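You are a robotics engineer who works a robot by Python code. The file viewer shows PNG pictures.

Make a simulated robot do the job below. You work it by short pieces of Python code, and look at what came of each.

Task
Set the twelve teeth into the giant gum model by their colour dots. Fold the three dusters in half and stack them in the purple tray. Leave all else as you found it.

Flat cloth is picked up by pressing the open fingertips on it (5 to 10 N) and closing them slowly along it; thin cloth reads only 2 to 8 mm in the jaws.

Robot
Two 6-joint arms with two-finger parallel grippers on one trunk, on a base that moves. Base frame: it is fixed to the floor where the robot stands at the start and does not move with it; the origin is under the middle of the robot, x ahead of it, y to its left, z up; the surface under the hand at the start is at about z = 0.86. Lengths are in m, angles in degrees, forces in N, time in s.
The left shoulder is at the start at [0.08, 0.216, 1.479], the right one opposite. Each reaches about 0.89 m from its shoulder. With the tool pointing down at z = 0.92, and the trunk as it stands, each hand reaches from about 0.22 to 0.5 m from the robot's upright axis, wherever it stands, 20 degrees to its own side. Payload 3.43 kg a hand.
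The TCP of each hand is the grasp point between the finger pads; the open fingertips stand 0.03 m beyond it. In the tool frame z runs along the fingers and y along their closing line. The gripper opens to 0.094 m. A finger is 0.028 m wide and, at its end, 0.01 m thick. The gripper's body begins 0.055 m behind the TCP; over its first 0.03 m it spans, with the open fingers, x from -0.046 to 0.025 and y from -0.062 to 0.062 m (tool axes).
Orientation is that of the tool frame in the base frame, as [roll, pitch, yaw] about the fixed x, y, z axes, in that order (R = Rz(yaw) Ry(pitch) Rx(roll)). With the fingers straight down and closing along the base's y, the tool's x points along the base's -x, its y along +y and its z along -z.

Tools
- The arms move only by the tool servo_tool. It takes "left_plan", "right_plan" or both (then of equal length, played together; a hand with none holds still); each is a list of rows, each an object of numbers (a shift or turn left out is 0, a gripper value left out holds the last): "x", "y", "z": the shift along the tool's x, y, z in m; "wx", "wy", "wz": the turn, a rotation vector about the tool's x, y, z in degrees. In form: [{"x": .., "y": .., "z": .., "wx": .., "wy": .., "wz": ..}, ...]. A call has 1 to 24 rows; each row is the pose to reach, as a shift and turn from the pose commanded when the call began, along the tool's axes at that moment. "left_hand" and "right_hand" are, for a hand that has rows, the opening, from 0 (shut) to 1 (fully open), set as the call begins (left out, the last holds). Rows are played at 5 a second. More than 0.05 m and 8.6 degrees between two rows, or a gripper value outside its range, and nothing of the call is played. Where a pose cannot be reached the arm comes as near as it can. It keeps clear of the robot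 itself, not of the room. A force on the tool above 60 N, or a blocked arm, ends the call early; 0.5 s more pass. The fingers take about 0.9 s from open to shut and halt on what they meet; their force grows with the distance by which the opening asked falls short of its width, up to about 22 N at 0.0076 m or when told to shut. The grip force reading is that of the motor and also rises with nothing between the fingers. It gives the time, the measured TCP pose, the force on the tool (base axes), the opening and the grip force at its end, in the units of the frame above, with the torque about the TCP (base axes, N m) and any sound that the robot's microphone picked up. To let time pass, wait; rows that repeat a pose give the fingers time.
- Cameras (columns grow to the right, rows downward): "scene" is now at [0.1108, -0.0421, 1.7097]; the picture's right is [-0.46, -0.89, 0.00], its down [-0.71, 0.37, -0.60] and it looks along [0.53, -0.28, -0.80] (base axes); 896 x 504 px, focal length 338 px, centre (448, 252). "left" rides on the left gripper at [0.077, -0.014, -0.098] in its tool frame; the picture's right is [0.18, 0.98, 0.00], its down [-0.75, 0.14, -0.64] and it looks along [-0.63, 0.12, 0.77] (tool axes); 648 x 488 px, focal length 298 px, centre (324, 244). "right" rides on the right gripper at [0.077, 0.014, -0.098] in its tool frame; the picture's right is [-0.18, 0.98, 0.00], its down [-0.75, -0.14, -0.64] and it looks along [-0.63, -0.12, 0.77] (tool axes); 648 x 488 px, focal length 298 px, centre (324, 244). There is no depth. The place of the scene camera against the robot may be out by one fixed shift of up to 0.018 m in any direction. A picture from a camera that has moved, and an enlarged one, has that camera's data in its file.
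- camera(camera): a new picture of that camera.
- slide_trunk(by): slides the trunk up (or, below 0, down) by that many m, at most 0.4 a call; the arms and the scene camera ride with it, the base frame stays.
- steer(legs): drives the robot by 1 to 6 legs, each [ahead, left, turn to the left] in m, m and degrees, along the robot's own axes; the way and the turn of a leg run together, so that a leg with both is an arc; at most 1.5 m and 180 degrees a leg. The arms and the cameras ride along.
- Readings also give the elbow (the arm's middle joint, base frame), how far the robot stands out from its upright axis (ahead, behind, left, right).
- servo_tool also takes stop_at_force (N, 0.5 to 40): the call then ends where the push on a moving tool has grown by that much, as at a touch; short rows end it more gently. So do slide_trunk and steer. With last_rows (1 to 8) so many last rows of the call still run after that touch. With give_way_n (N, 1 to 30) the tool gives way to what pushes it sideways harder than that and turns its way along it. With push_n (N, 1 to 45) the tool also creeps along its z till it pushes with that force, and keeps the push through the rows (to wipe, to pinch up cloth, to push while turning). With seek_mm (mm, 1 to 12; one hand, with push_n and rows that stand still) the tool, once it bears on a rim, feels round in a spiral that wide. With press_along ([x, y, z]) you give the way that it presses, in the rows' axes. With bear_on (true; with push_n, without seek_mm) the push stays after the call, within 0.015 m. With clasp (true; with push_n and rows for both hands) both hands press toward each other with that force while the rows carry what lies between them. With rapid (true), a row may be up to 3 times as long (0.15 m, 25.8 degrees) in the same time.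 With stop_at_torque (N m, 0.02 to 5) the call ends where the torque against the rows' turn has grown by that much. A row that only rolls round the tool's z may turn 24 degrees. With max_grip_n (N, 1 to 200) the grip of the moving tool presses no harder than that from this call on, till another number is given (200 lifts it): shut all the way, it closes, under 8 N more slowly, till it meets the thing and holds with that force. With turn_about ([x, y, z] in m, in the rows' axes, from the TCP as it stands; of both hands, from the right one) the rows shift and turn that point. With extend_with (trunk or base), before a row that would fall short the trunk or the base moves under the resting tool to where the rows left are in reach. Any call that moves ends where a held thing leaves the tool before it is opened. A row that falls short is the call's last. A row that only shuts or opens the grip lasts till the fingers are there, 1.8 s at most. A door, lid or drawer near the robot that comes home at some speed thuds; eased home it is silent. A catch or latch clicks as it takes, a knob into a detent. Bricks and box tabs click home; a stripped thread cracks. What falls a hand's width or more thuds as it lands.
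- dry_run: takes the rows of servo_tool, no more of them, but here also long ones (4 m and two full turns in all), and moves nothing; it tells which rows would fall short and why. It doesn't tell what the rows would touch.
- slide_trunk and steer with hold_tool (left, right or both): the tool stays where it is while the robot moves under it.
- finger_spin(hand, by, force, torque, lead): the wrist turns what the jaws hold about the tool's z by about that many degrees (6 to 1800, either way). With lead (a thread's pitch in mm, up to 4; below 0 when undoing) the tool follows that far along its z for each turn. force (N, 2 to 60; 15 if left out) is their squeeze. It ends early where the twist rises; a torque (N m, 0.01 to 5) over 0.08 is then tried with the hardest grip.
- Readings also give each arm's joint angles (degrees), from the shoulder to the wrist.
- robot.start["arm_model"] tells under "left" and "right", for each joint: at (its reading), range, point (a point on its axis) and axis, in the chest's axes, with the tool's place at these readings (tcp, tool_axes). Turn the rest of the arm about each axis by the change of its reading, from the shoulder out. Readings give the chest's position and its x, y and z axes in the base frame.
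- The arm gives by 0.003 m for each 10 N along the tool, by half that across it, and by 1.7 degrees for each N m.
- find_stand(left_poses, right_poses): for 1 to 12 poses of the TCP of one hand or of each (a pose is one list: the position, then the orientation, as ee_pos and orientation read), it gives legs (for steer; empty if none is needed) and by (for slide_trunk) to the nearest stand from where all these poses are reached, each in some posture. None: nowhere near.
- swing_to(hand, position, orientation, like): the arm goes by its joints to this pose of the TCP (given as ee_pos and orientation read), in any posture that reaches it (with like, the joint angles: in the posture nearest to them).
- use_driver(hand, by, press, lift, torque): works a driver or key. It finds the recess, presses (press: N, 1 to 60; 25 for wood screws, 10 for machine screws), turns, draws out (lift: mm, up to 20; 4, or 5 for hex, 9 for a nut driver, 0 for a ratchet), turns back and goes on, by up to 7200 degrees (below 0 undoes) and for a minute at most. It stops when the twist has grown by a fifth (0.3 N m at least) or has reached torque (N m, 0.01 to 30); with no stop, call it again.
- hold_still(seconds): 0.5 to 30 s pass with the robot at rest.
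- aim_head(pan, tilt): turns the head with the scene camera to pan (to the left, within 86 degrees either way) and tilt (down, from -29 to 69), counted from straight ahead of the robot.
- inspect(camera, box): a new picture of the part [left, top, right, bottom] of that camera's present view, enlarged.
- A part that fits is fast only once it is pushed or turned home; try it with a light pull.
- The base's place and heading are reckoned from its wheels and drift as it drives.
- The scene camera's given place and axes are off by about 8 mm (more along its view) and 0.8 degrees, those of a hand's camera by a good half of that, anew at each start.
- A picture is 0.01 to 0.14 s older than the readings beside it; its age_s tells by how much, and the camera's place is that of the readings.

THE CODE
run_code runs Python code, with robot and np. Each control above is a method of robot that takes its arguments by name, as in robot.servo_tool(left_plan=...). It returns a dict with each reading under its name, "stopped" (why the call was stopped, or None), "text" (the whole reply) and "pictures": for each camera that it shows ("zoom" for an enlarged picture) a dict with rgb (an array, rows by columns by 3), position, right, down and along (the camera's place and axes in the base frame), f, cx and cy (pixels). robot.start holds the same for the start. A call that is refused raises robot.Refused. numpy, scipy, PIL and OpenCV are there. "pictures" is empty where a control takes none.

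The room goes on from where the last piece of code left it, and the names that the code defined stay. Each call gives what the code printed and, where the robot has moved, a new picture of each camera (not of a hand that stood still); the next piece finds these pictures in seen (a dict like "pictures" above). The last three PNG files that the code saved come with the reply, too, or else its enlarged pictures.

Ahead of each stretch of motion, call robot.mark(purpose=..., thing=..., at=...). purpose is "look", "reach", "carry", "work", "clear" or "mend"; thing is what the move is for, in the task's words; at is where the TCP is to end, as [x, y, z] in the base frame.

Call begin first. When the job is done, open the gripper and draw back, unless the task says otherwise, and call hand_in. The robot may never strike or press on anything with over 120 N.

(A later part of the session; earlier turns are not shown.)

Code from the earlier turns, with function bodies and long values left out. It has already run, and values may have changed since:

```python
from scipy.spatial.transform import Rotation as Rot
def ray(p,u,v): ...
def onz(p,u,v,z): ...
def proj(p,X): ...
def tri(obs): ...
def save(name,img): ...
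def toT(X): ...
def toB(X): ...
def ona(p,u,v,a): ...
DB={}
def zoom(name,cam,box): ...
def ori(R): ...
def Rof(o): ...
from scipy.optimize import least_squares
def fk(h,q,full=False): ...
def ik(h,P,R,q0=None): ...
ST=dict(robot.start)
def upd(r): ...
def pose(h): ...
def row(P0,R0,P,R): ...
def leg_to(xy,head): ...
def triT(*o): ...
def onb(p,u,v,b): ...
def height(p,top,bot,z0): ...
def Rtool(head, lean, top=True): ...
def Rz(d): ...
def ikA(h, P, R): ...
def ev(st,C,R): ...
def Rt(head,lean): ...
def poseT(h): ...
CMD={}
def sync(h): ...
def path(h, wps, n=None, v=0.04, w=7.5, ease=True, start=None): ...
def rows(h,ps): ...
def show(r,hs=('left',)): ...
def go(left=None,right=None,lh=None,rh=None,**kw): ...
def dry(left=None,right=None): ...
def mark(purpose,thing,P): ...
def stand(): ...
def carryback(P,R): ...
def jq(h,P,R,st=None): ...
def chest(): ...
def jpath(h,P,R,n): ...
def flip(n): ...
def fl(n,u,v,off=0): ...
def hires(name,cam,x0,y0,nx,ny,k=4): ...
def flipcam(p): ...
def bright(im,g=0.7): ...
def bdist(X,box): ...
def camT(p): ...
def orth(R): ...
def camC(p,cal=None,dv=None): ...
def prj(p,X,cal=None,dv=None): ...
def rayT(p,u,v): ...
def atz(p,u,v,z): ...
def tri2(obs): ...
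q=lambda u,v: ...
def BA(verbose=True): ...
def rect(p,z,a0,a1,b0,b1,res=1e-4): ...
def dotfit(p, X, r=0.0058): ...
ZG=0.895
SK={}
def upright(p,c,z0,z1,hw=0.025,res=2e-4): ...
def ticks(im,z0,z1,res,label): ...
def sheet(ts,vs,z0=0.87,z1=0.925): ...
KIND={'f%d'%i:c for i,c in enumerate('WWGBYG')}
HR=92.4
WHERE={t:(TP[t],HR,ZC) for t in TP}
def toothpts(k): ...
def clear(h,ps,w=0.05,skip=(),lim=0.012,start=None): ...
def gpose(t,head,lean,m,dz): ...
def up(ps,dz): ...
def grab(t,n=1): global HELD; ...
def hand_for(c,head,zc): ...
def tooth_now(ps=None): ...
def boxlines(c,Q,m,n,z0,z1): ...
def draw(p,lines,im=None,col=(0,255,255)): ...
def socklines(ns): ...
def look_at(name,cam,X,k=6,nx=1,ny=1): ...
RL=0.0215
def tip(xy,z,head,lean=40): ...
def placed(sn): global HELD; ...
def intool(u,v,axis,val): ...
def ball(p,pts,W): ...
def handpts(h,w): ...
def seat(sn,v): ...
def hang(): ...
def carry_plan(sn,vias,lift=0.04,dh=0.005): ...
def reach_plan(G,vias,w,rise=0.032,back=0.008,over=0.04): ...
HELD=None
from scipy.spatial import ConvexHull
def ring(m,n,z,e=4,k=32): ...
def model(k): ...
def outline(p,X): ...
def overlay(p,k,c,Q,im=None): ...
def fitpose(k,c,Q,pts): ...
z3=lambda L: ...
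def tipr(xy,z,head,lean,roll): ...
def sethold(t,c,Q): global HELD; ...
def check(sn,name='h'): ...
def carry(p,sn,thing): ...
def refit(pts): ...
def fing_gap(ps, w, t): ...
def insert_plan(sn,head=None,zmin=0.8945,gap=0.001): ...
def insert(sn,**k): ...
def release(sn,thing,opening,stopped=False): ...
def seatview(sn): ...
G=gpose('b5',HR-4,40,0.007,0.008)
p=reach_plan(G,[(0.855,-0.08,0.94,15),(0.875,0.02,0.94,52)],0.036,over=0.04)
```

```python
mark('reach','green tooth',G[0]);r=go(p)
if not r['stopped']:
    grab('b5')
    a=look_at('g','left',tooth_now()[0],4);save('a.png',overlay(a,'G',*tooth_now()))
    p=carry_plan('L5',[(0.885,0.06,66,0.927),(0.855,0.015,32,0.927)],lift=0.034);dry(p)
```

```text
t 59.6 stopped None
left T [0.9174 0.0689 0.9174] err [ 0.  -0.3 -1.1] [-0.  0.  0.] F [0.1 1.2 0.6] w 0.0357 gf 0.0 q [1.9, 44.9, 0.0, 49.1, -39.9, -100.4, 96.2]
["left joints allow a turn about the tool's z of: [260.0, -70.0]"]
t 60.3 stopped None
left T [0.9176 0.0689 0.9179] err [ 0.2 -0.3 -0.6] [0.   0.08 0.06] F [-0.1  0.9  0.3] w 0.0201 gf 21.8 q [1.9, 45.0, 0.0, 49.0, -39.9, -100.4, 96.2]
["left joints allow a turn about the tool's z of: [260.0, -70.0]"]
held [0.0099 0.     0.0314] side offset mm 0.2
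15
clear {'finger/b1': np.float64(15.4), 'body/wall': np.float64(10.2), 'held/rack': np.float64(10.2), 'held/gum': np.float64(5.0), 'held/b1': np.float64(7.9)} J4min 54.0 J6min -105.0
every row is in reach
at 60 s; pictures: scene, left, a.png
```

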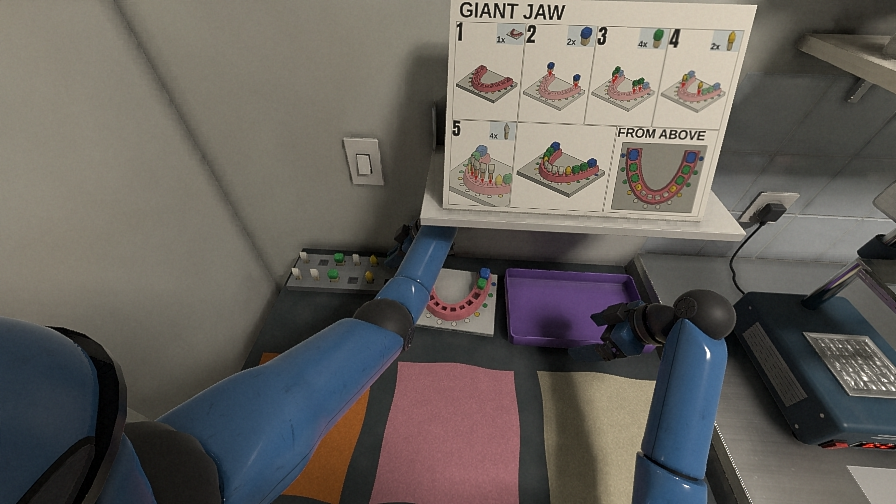

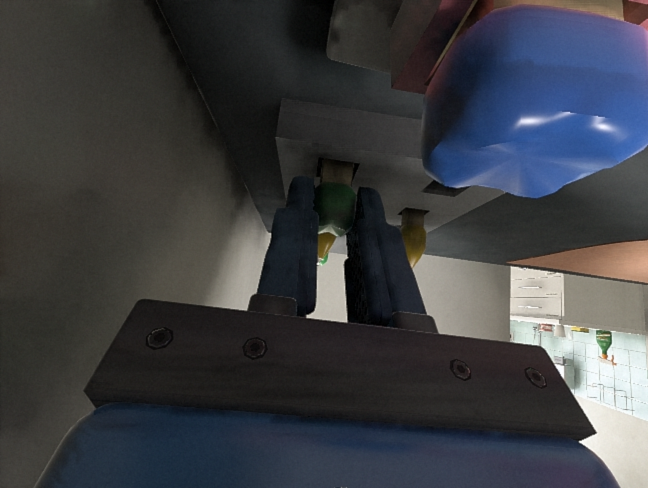

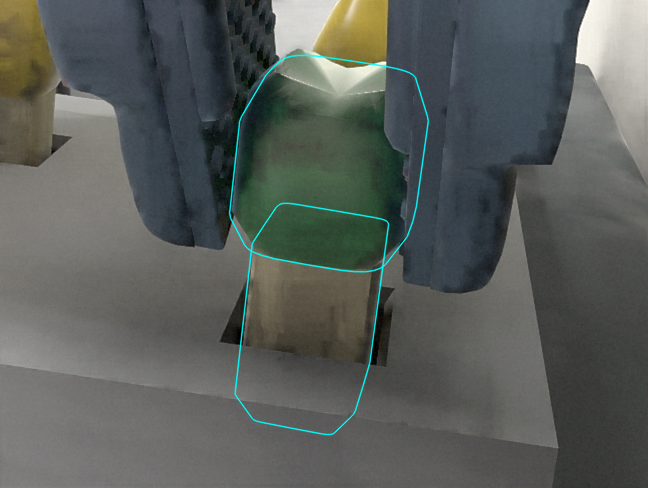

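```python
def carry_plan(sn,vias,lift=0.04,dh=0.005,head=None):
    s=SK[sn];ZH=ZG+RL+dh;h=s['h'] if head is None else head
    w0=up(CMD['left'],0.018)
    wp=[up(CMD['left'],lift)]+[hand_for(v[:2],v[2],v[3]) for v in vias]+[hand_for(s['c'],h,ZH+0.005)]
    p=[up(CMD['left'],0.004),up(CMD['left'],0.010),w0]+path('left',wp,start=w0)+[hand_for(s['c'],h,ZH)]
    print(len(p));clear('left',p[3:],ST['left_gripper_width'],lim=0.016,start=p[2]);return p
p=carry_plan('L5',[(0.885,0.06,66,0.927),(0.855,0.015,32,0.927)],lift=0.034)
carry(p,'L5','green tooth')
```

```text
16
clear {'finger/b1': np.float64(15.4), 'body/wall': np.float64(10.1), 'held/rack': np.float64(8.6), 'held/gum': np.float64(5.0), 'held/b1': np.float64(7.9)} J4min 54.0 J6min -105.0
t 63.9 stopped None
left T [ 0.8526 -0.0184  0.951 ] err [ 0.5  0.2 -0.9] [ 0.02 -0.1  -0.13] F [-0.   0.1 -1.4] w 0.0201 gf 22.1 q [-1.4, 13.5, 0.0, 107.5, -17.1, -84.4, 23.0]
["left joints allow a turn about the tool's z of: [190.0, -150.0]"]
tooth at [ 0.865  -0.0161  0.9206] socket [ 0.8644 -0.0162] root over gum mm 4.1
at 64 s; pictures: scene, left, a.png, b.png
```

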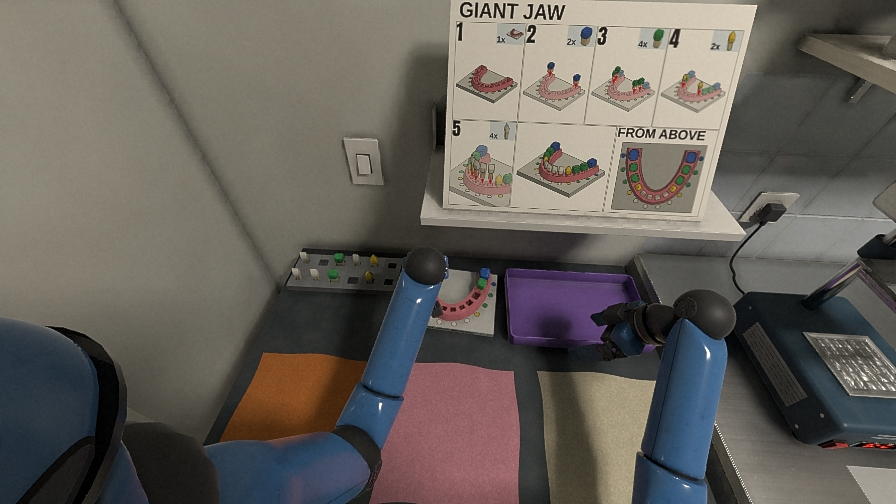

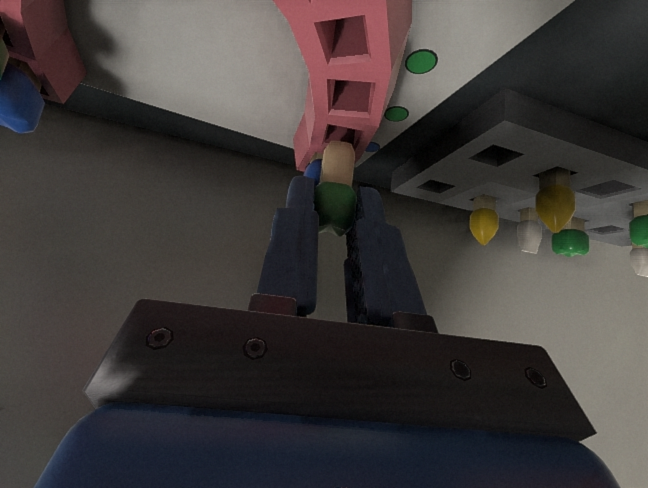

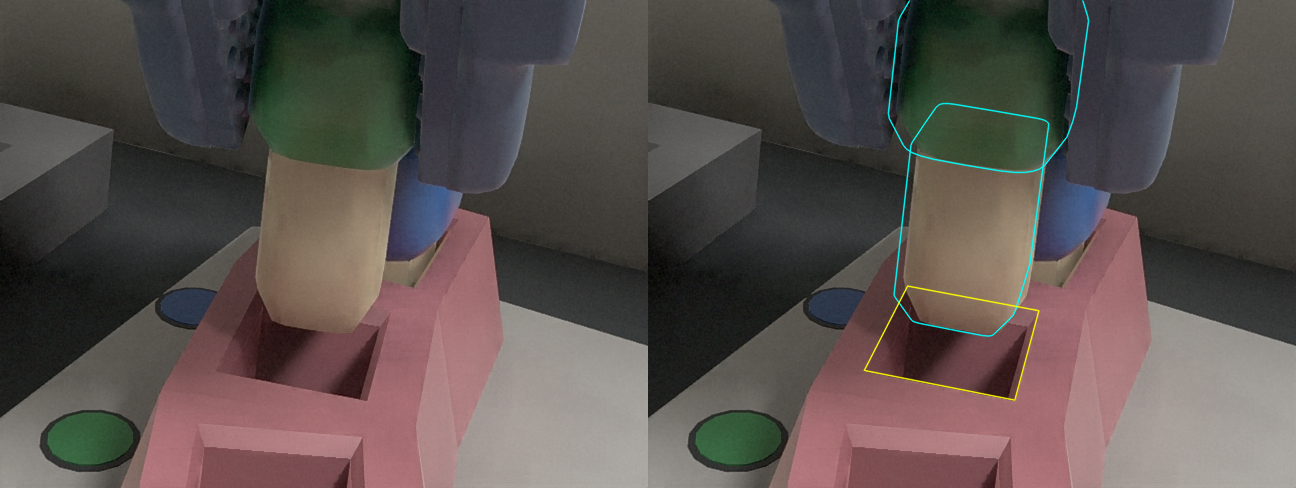

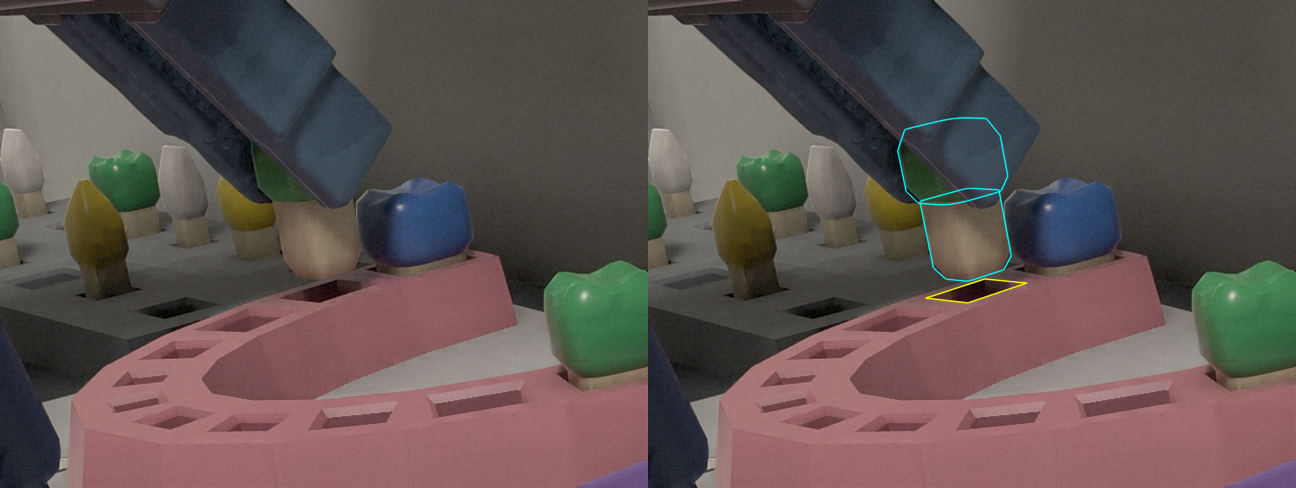

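```python
def fitpose(k,c,Q,pts,prior=1.0):
    cr,ro=model(k)
    def f(x):
        Qx=Rot.from_rotvec(x[3:]).as_matrix()@Q;r=[]
        for v,part,P in pts:
            H=ConvexHull(prj(DB[v],(cr if part=='c' else ro)@Qx.T+c+x[:3])).equations
            sc_=np.linalg.norm(camC(DB[v])[0]-c)/DB[v]['f']*1000
            r+=list((np.array(P)@H[:,:2].T+H[:,2]).max(1)*sc_)
        return np.r_[r,x[3:]*prior]
    s=least_squares(f,np.zeros(6),x_scale=[1e-3]*3+[.05]*3,loss='soft_l1',f_scale=.5)
    print('rms mm',np.sqrt(np.mean(s.fun[:-3]**2)));return c+s.x[:3],Rot.from_rotvec(s.x[3:]).as_matrix()@Q
refit([('hl','r',[(269,160),(263,215),(256,280),(270,318),(315,327),(354,332),(395,175),(388,235),(382,285)]),('hl','c',[(250,110),(262,30),(320,163),(375,169)]),
('hr','r',[(275,210),(283,258),(305,279),(340,274),(355,215),(359,255)]),('hr','c',[(251,160),(260,190)])])
```

```text
rms mm 0.2235047865679085
shift mm [-0.3 -0.3  0.5] turn [ 0.7 -0.2  9.4]
at 64 s; pictures: a.png
```

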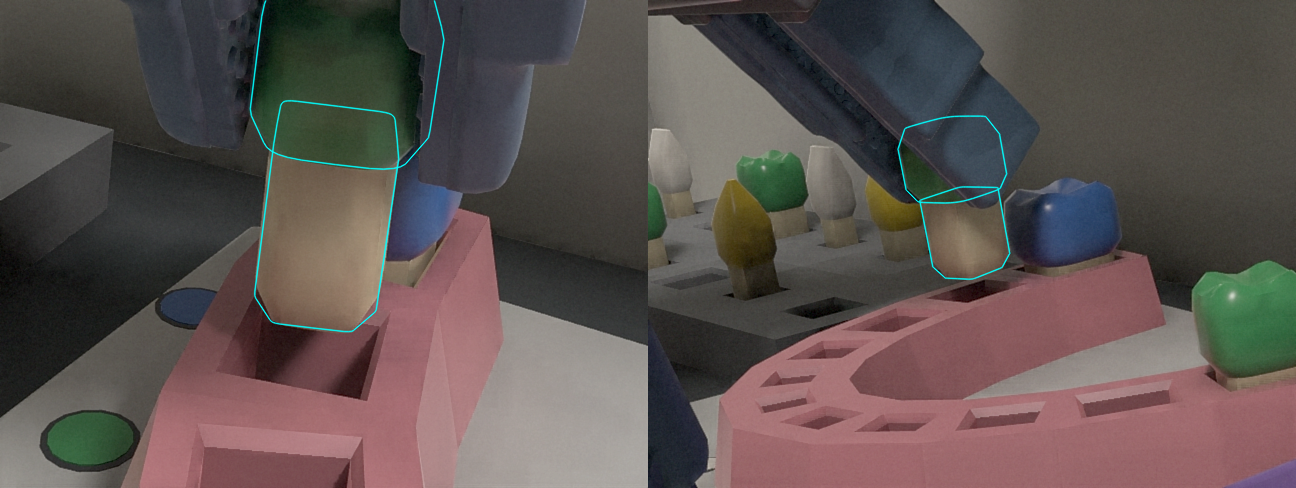

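```python
HELD['R']=HELD['R']@Rz(-4.4)
r=insert('L5');check('L5')
```

```text
ends 3.2 mm over the floor {'b1': 3.4}
t 65.2 stopped None
left T [ 0.8526 -0.0163  0.9278] err [ 0.4  0.5 -0.5] [-0.04 -0.03  0.09] F [-0.3  1.1 -1.1] w 0.0201 gf 21.8 q [0.6, 11.3, 0.0, 106.1, -12.5, -79.3, 18.6]
["left joints allow a turn about the tool's z of: [190.0, -150.0]"]
tooth [ 0.8649 -0.0157  0.8979]
tooth at [ 0.8649 -0.0157  0.8979] socket [ 0.8644 -0.0162] root over gum mm -18.6
at 65 s; pictures: scene, left, a.png, b.png
```

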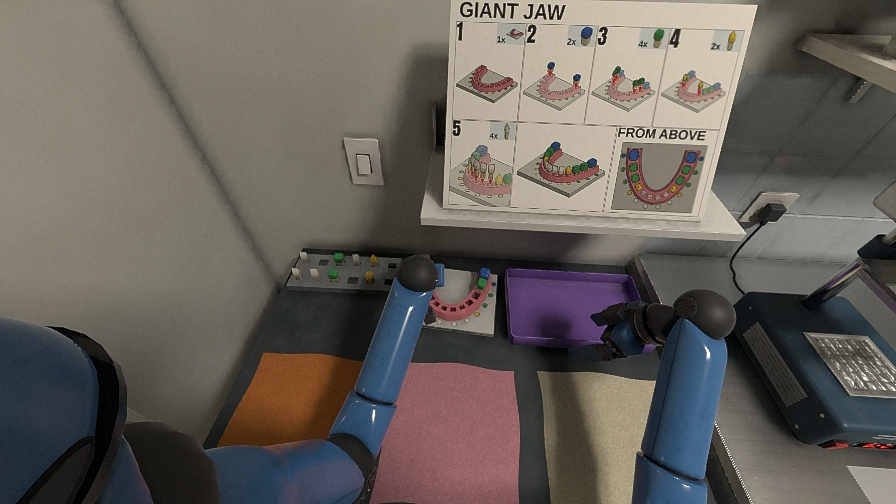

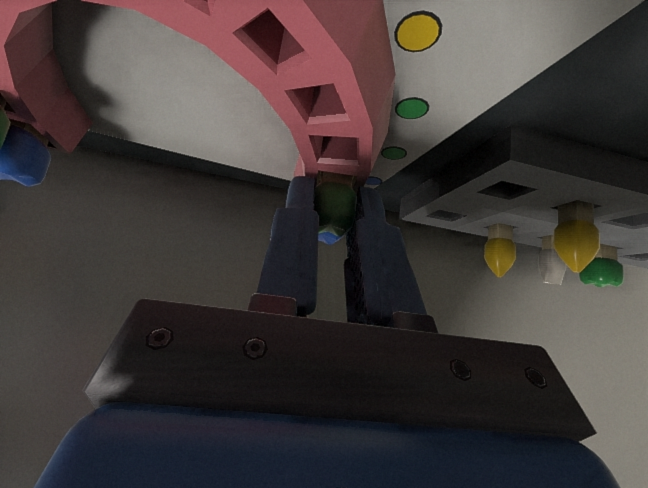

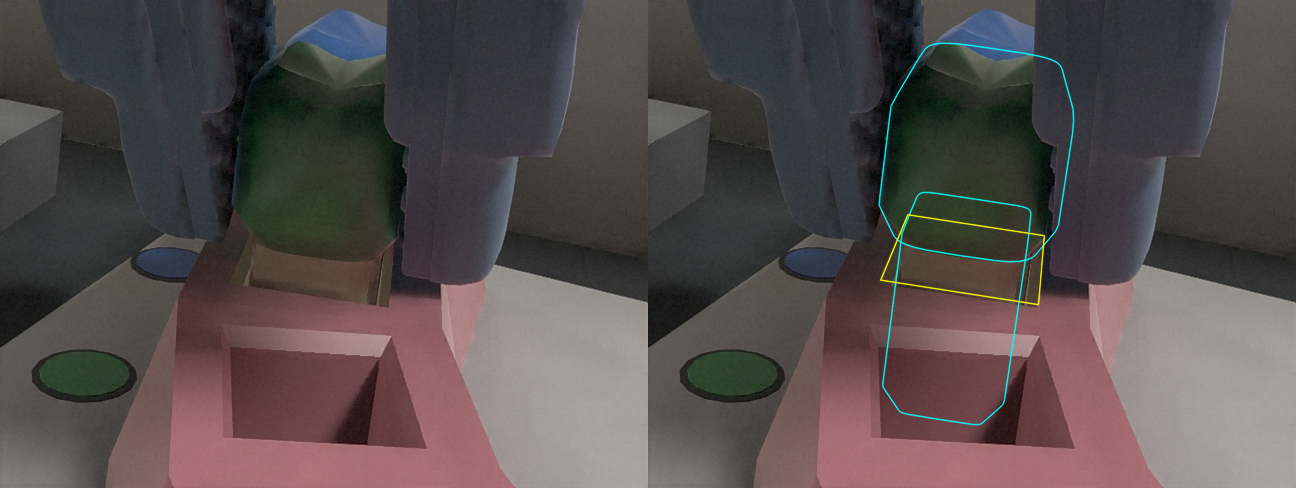

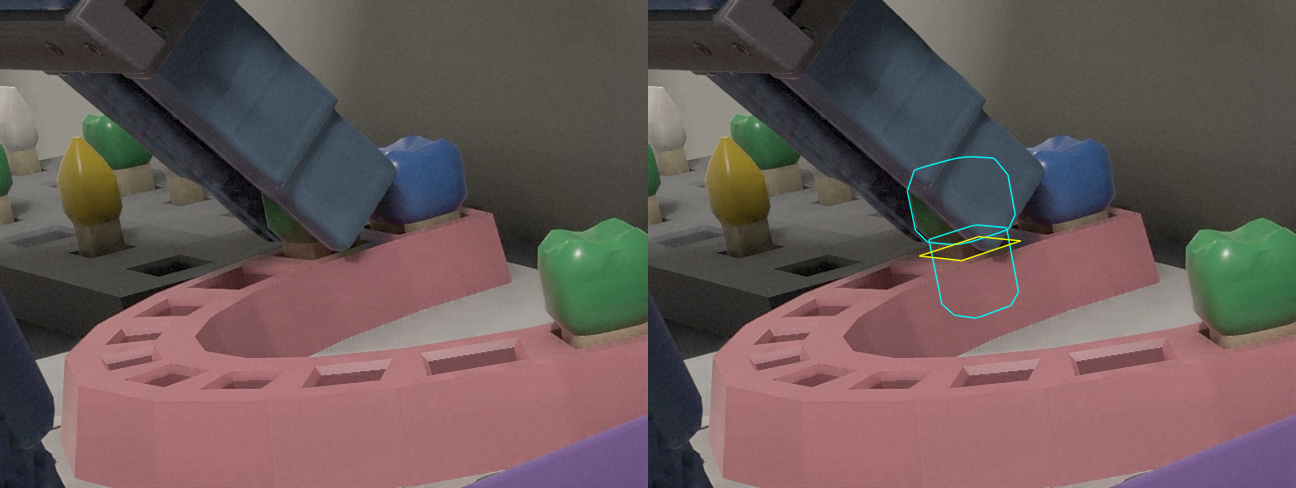

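```python
release('L5','green tooth',0.38);seatview('L5')
G=gpose('f2',HR,40,0.007,0.008)
p=reach_plan(G,[(0.825,0.07,0.94,40),(0.835,0.17,0.942,72)],0.036,over=0.042)
t=robot.dry_run(left_plan=rows('left',p))['text'];print(t)
```

```text
t 66.0 stopped None
left T [ 0.8527 -0.0165  0.9276] err [ 0.5  0.4 -0.7] [-0.02 -0.13  0.09] F [ 0.1  0.8 -0.8] w 0.036 gf 0.1 q [0.6, 11.3, 0.0, 106.0, -12.5, -79.3, 18.6]
["left joints allow a turn about the tool's z of: [190.0, -150.0]"]
16
clear {'finger/rack': np.float64(6.5), 'finger/gum': np.float64(6.0), 'finger/f2': np.float64(7.5), 'finger/f4': np.float64(15.9), 'finger/b1': np.float64(5.7), 'finger/b2': np.float64(11.4), 'finger/b3': np.float64(15.6), 'finger/b5': np.float64(4.2)} J4min 74.0 J6min -107.0
every row is in reach
at 66 s; pictures: scene, left, c.png
```

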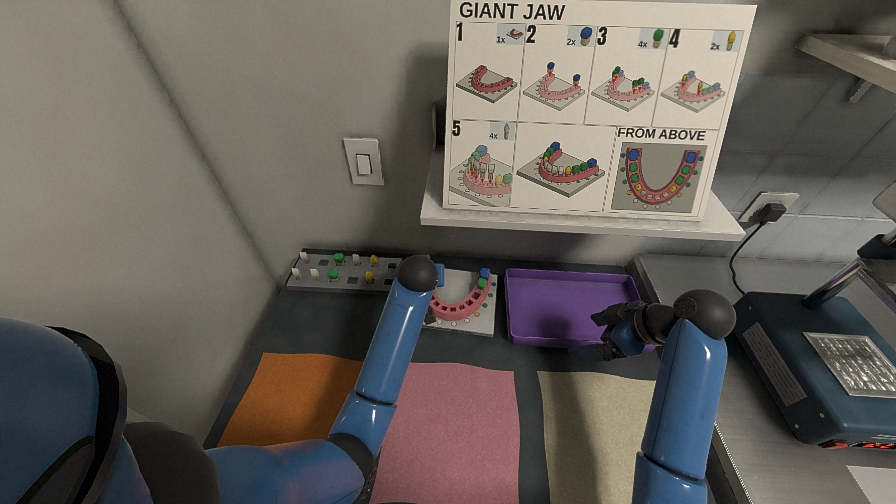

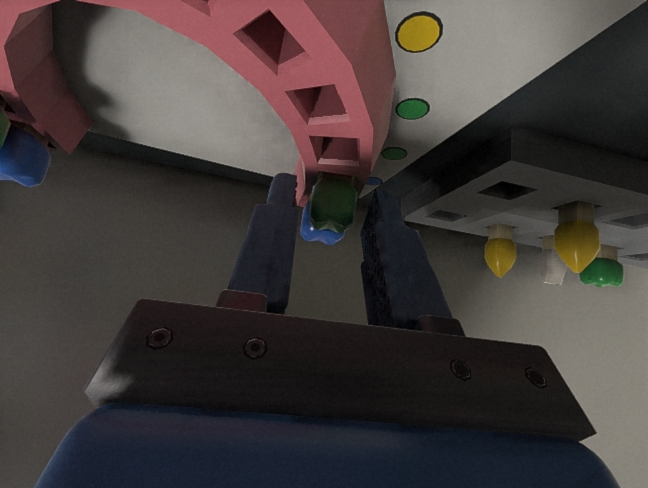

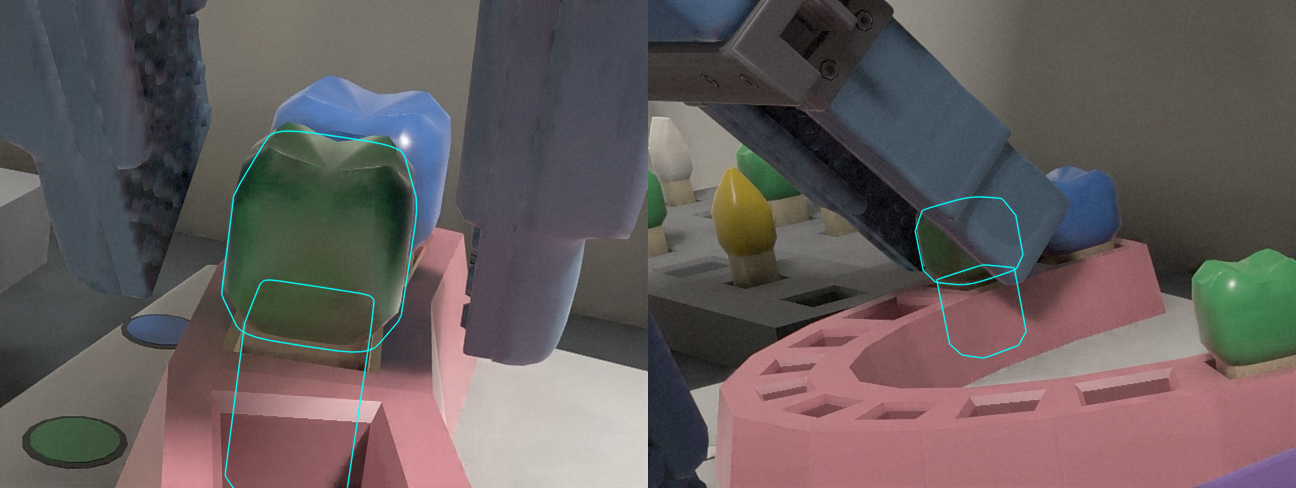

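```python
mark('reach','green tooth',G[0]);r=go(p)
if not r['stopped']:
    grab('f2')
    p=carry_plan('R4',[(0.81,0.16,70,0.928),(0.79,0.05,38,0.929),(0.80,-0.07,0,0.929)],lift=0.034)
    t=robot.dry_run(left_plan=rows('left',p))['text'];print(t)
    if 'every row' in t and ST['left_gripper_width']>0.018:carry(p,'R4','green tooth')
```

```text
t 69.7 stopped None
left T [0.8571 0.2064 0.9181] err [ 0.5 -0.2 -0.4] [-0.01  0.15 -0.17] F [-0.6  0.8 -0.2] w 0.036 gf 0.0 q [15.1, 31.1, 0.0, 74.0, -41.2, -102.9, 81.6]
["left joints allow a turn about the tool's z of: [250.0, -90.0]"]
t 70.4 stopped None
left T [0.857  0.2065 0.9175] err [ 0.5 -0.1 -1. ] [-0.01  0.23 -0.11] F [-0.3  0.9 -0.5] w 0.0197 gf 21.6 q [15.2, 31.0, 0.0, 73.9, -41.2, -102.8, 81.6]
["left joints allow a turn about the tool's z of: [250.0, -90.0]"]
held [0.0098 0.     0.031 ] side offset mm 0.4
22
clear {'finger/f5': np.float64(14.9), 'held/rack': np.float64(9.0), 'held/gum': np.float64(5.0), 'held/f5': np.float64(7.7)} J4min 77.0 J6min -107.0
every row is in reach
t 75.1 stopped None
left T [ 0.8188 -0.1388  0.9508] err [ 0.6 -0.1 -0.7] [0.18 0.02 0.2 ] F [-0.6 -0.1  1.2] w 0.0197 gf 21.1 q [-7.2, 12.4, 0.0, 109.2, 3.2, -81.8, -4.5]
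["left joints allow a turn about the tool's z of: [160.0, -170.0]"]
tooth at [ 0.8299 -0.1444  0.9208] socket [ 0.8292 -0.1444] root over gum mm 4.3
at 75 s; pictures: scene, left, a.png, b.png
```

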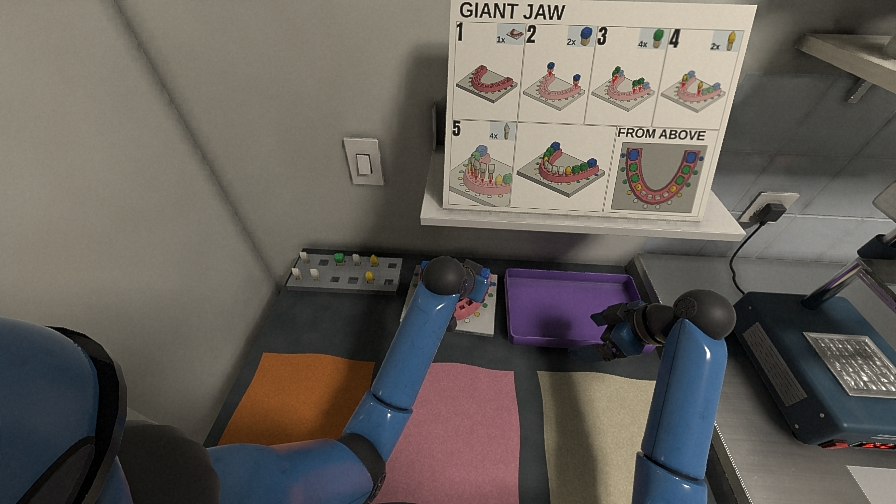

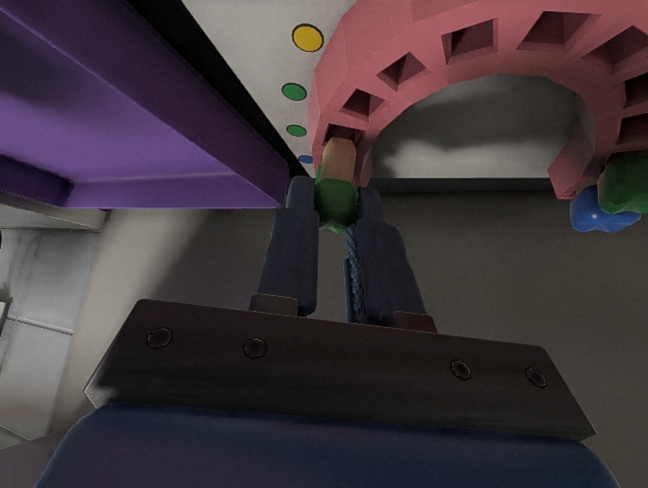

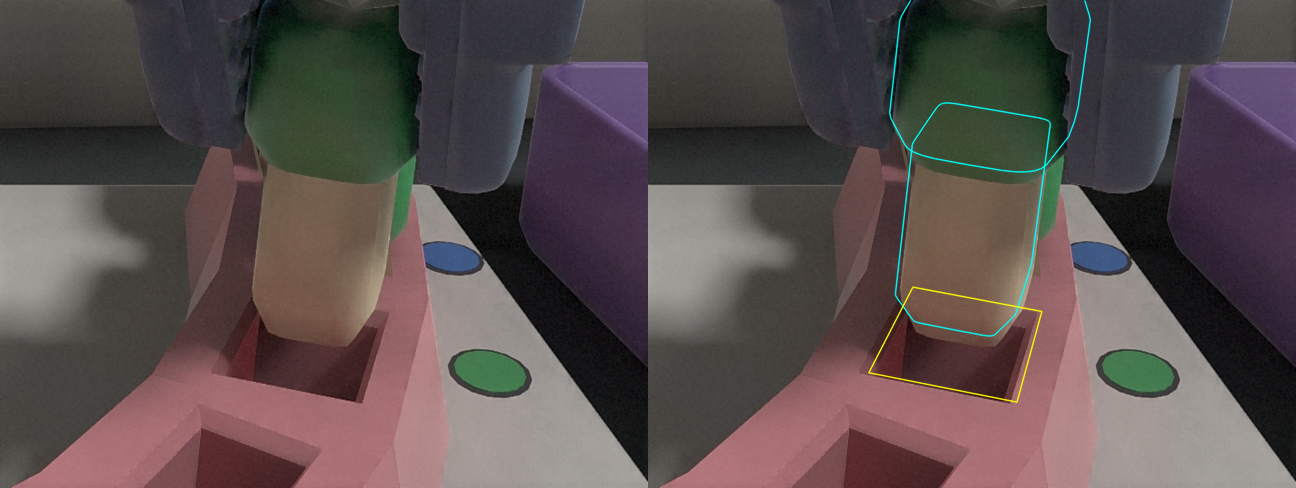

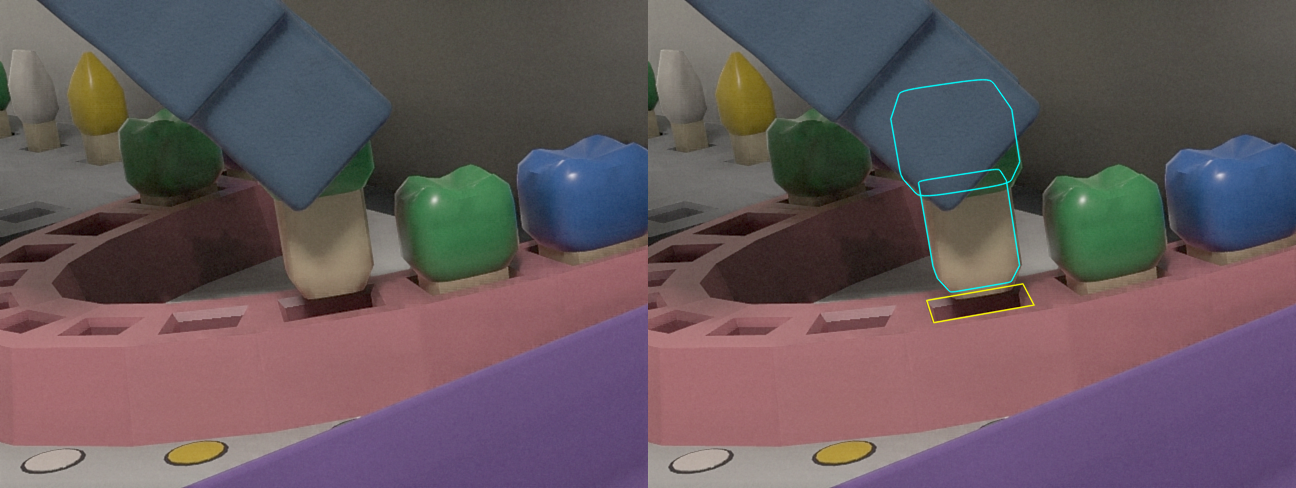

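```python
HELD['p']=HELD['p']+HELD['R']@[0.0003,0,-0.0013]
r=insert('R4');check('R4')
```

```text
ends 1.5 mm over the floor {'f5': 2.4}
t 76.8 stopped None
left T [ 0.8186 -0.1382  0.9276] err [ 0.7  0.3 -0.4] [0.36 0.04 0.33] F [-1.8  1.6  1. ] w 0.0197 gf 21.4 q [-7.2, 10.9, 0.0, 106.6, 3.0, -77.9, -4.7]
["left joints allow a turn about the tool's z of: [160.0, -170.0]"]
tooth [ 0.83   -0.1438  0.8963]
tooth at [ 0.83   -0.1438  0.8963] socket [ 0.8292 -0.1444] root over gum mm -20.2
at 77 s; pictures: scene, left, a.png, b.png
```

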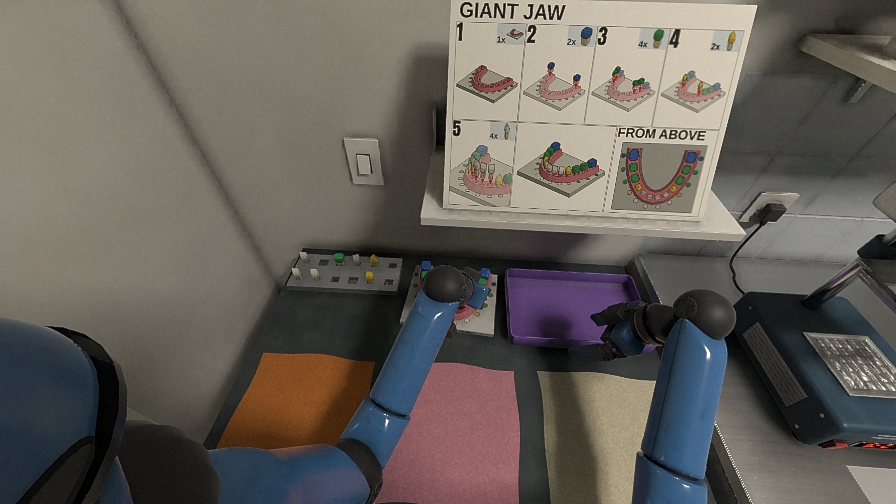

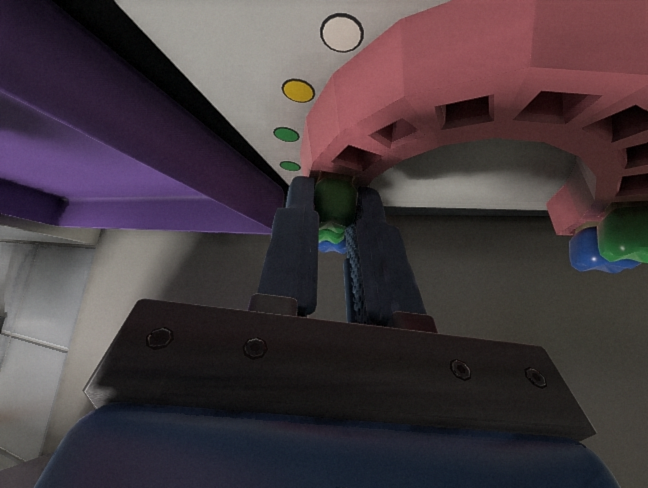

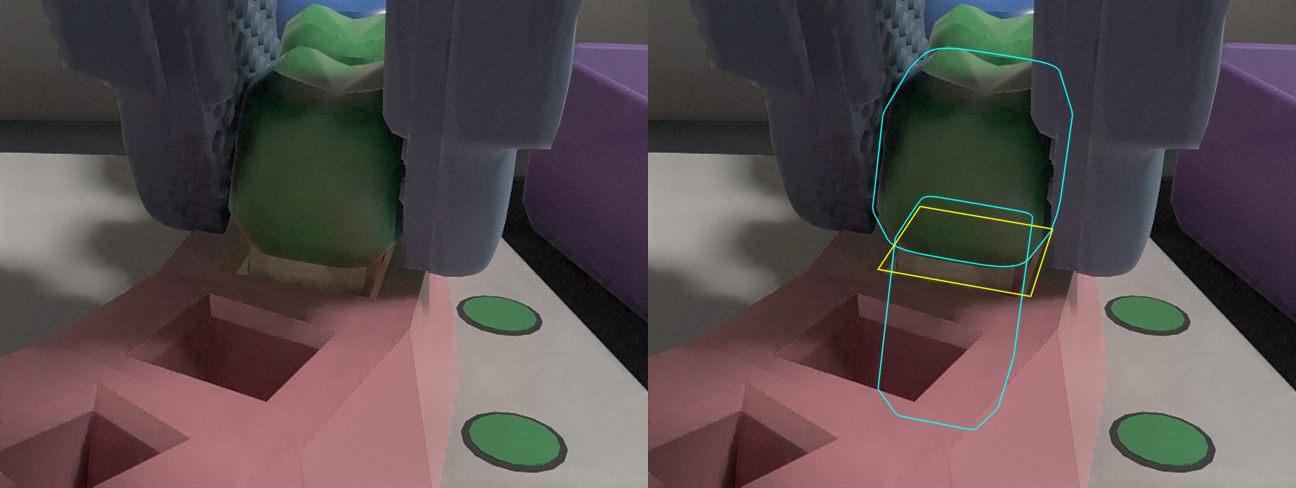

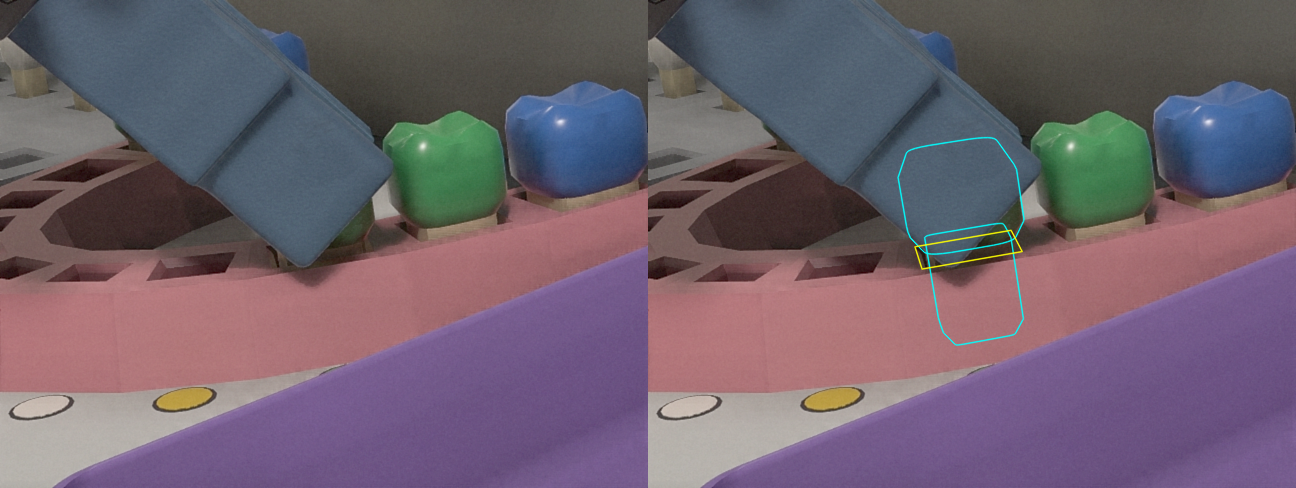

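```python
release('R4','green tooth',0.38);seatview('R4')
G=gpose('b2',HR-3,40,0.007,0.008)
p=reach_plan(G,[(0.815,-0.06,0.94,5),(0.81,0.05,0.94,40),(0.86,0.17,0.942,72)],0.036,over=0.042)
t=robot.dry_run(left_plan=rows('left',p))['text'];print(t)
```

```text
t 77.5 stopped None
left T [ 0.8189 -0.1383  0.9271] err [ 1.   0.2 -0.9] [ 0.05  0.09 -0.03] F [-1.7 -0.   0.9] w 0.0357 gf 0.1 q [-6.9, 10.9, 0.0, 106.6, 3.7, -77.7, -5.1]
["left joints allow a turn about the tool's z of: [160.0, -170.0]"]
20
clear {'finger/rack': np.float64(6.5), 'finger/gum': np.float64(6.1), 'finger/f2': np.float64(5.6), 'finger/f4': np.float64(16.0), 'finger/b2': np.float64(6.9), 'finger/b3': np.float64(12.5), 'finger/f5': np.float64(7.3), 'body/wall': np.float64(15.2), 'wrist/switch': np.float64(13.2), 'forearm/switch': np.float64(11.2)} J4min 57.0 J6min -103.0
every row is in reach
at 78 s; pictures: scene, left, c.png
```

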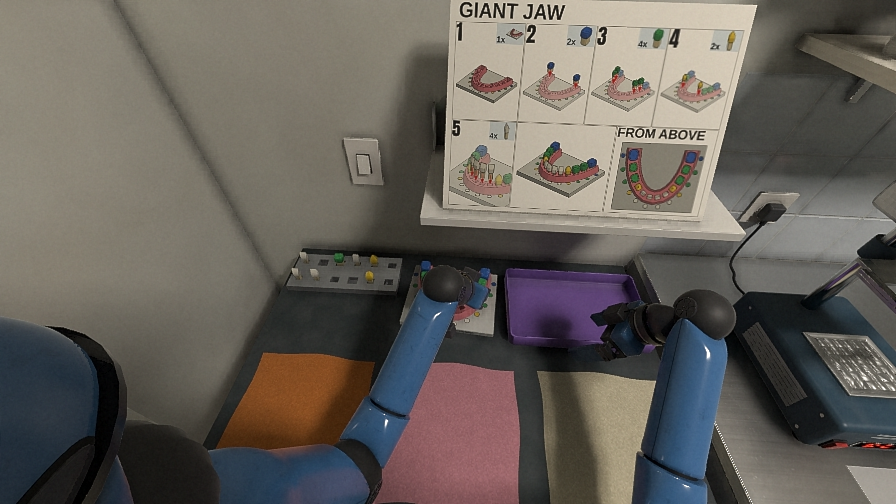

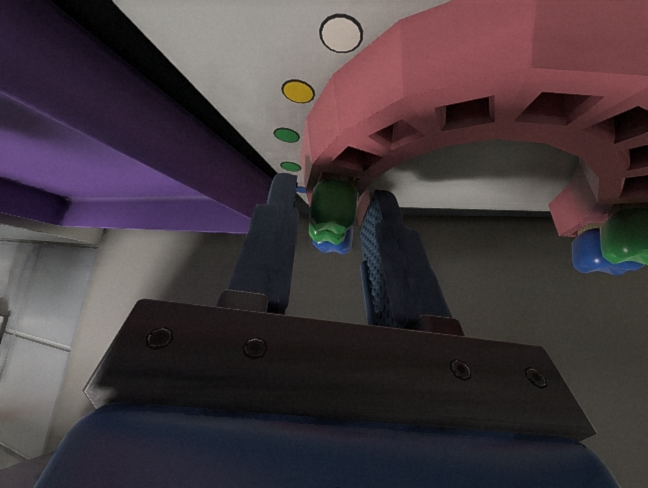

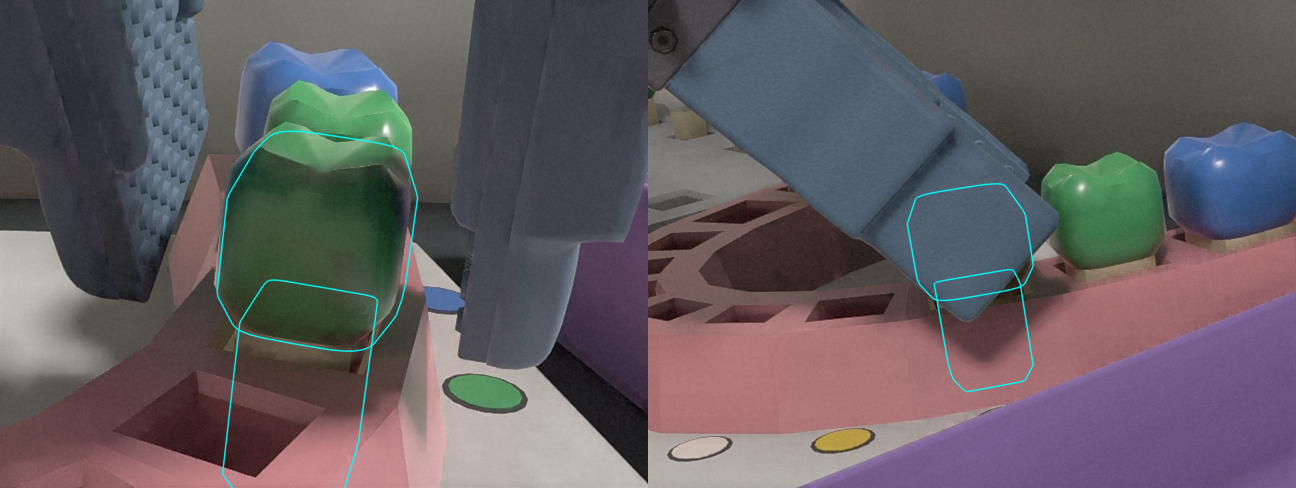

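```python
mark('reach','green tooth',G[0]);r=go(p)
if not r['stopped']:
    grab('b2')
    p=carry_plan('L4',[(0.855,0.20,76,0.926),(0.812,0.135,58,0.928),(0.805,0.045,36,0.928)],lift=0.034)
    t=robot.dry_run(left_plan=rows('left',p))['text'];print(t)
```

```text
t 81.9 stopped None
left T [0.9115 0.2091 0.9179] err [-0.3  0.1 -0.6] [0.1  0.15 0.23] F [-0.4  0.3 -1. ] w 0.0357 gf 0.0 q [15.3, 40.6, 0.0, 57.1, -40.4, -95.6, 84.3]
["left joints allow a turn about the tool's z of: [250.0, -80.0]"]
t 82.7 stopped None
left T [0.912  0.2092 0.9178] err [ 0.2  0.1 -0.7] [0.1  0.15 0.23] F [-0.7  0.5 -1. ] w 0.0197 gf 22.0 q [15.3, 40.7, 0.0, 57.0, -40.3, -95.5, 84.4]
["left joints allow a turn about the tool's z of: [250.0, -80.0]"]
held [0.0102 0.     0.031 ] side offset mm 0.1
15
clear {'finger/f4': np.float64(15.9), 'finger/b5': np.float64(15.0), 'body/switch': np.float64(14.7), 'wrist/switch': np.float64(14.8), 'forearm/switch': np.float64(12.8), 'held/rack': np.float64(8.7), 'held/gum': np.float64(5.0), 'held/b5': np.float64(7.8)} J4min 62.0 J6min -102.0
every row is in reach
at 83 s; pictures: scene, left
```

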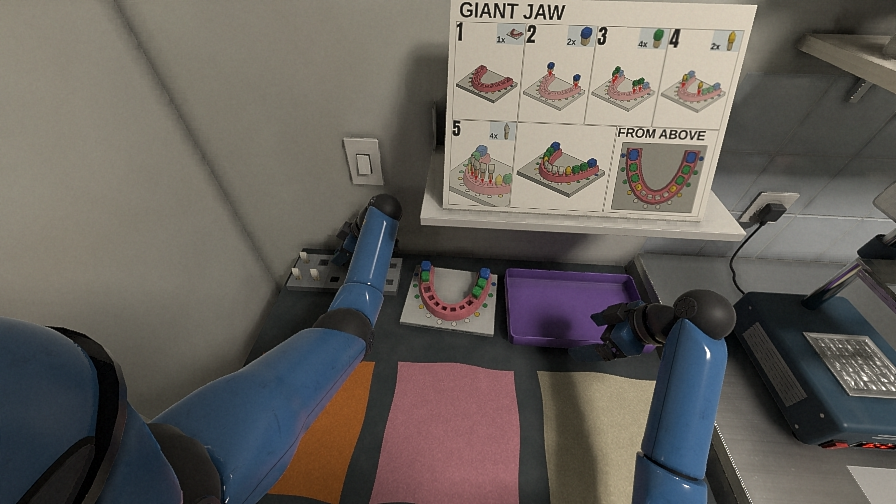

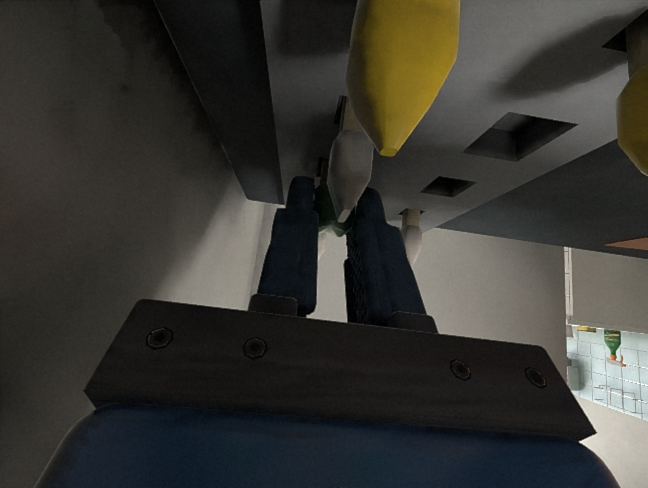

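```python
carry(p,'L4','green tooth')
```

```text
t 86.2 stopped None
left T [ 0.8247 -0.0286  0.9512] err [ 0.5  0.3 -0.6] [-0.11  0.28 -0.1 ] F [ 0.3  0.4 -1. ] w 0.0197 gf 21.8 q [-6.6, 12.3, 0.0, 109.4, -25.6, -90.1, 35.0]
["left joints allow a turn about the tool's z of: [200.0, -130.0]"]
tooth at [ 0.8359 -0.0243  0.9208] socket [ 0.8355 -0.0246] root over gum mm 4.3
at 86 s; pictures: scene, left, a.png, b.png
```

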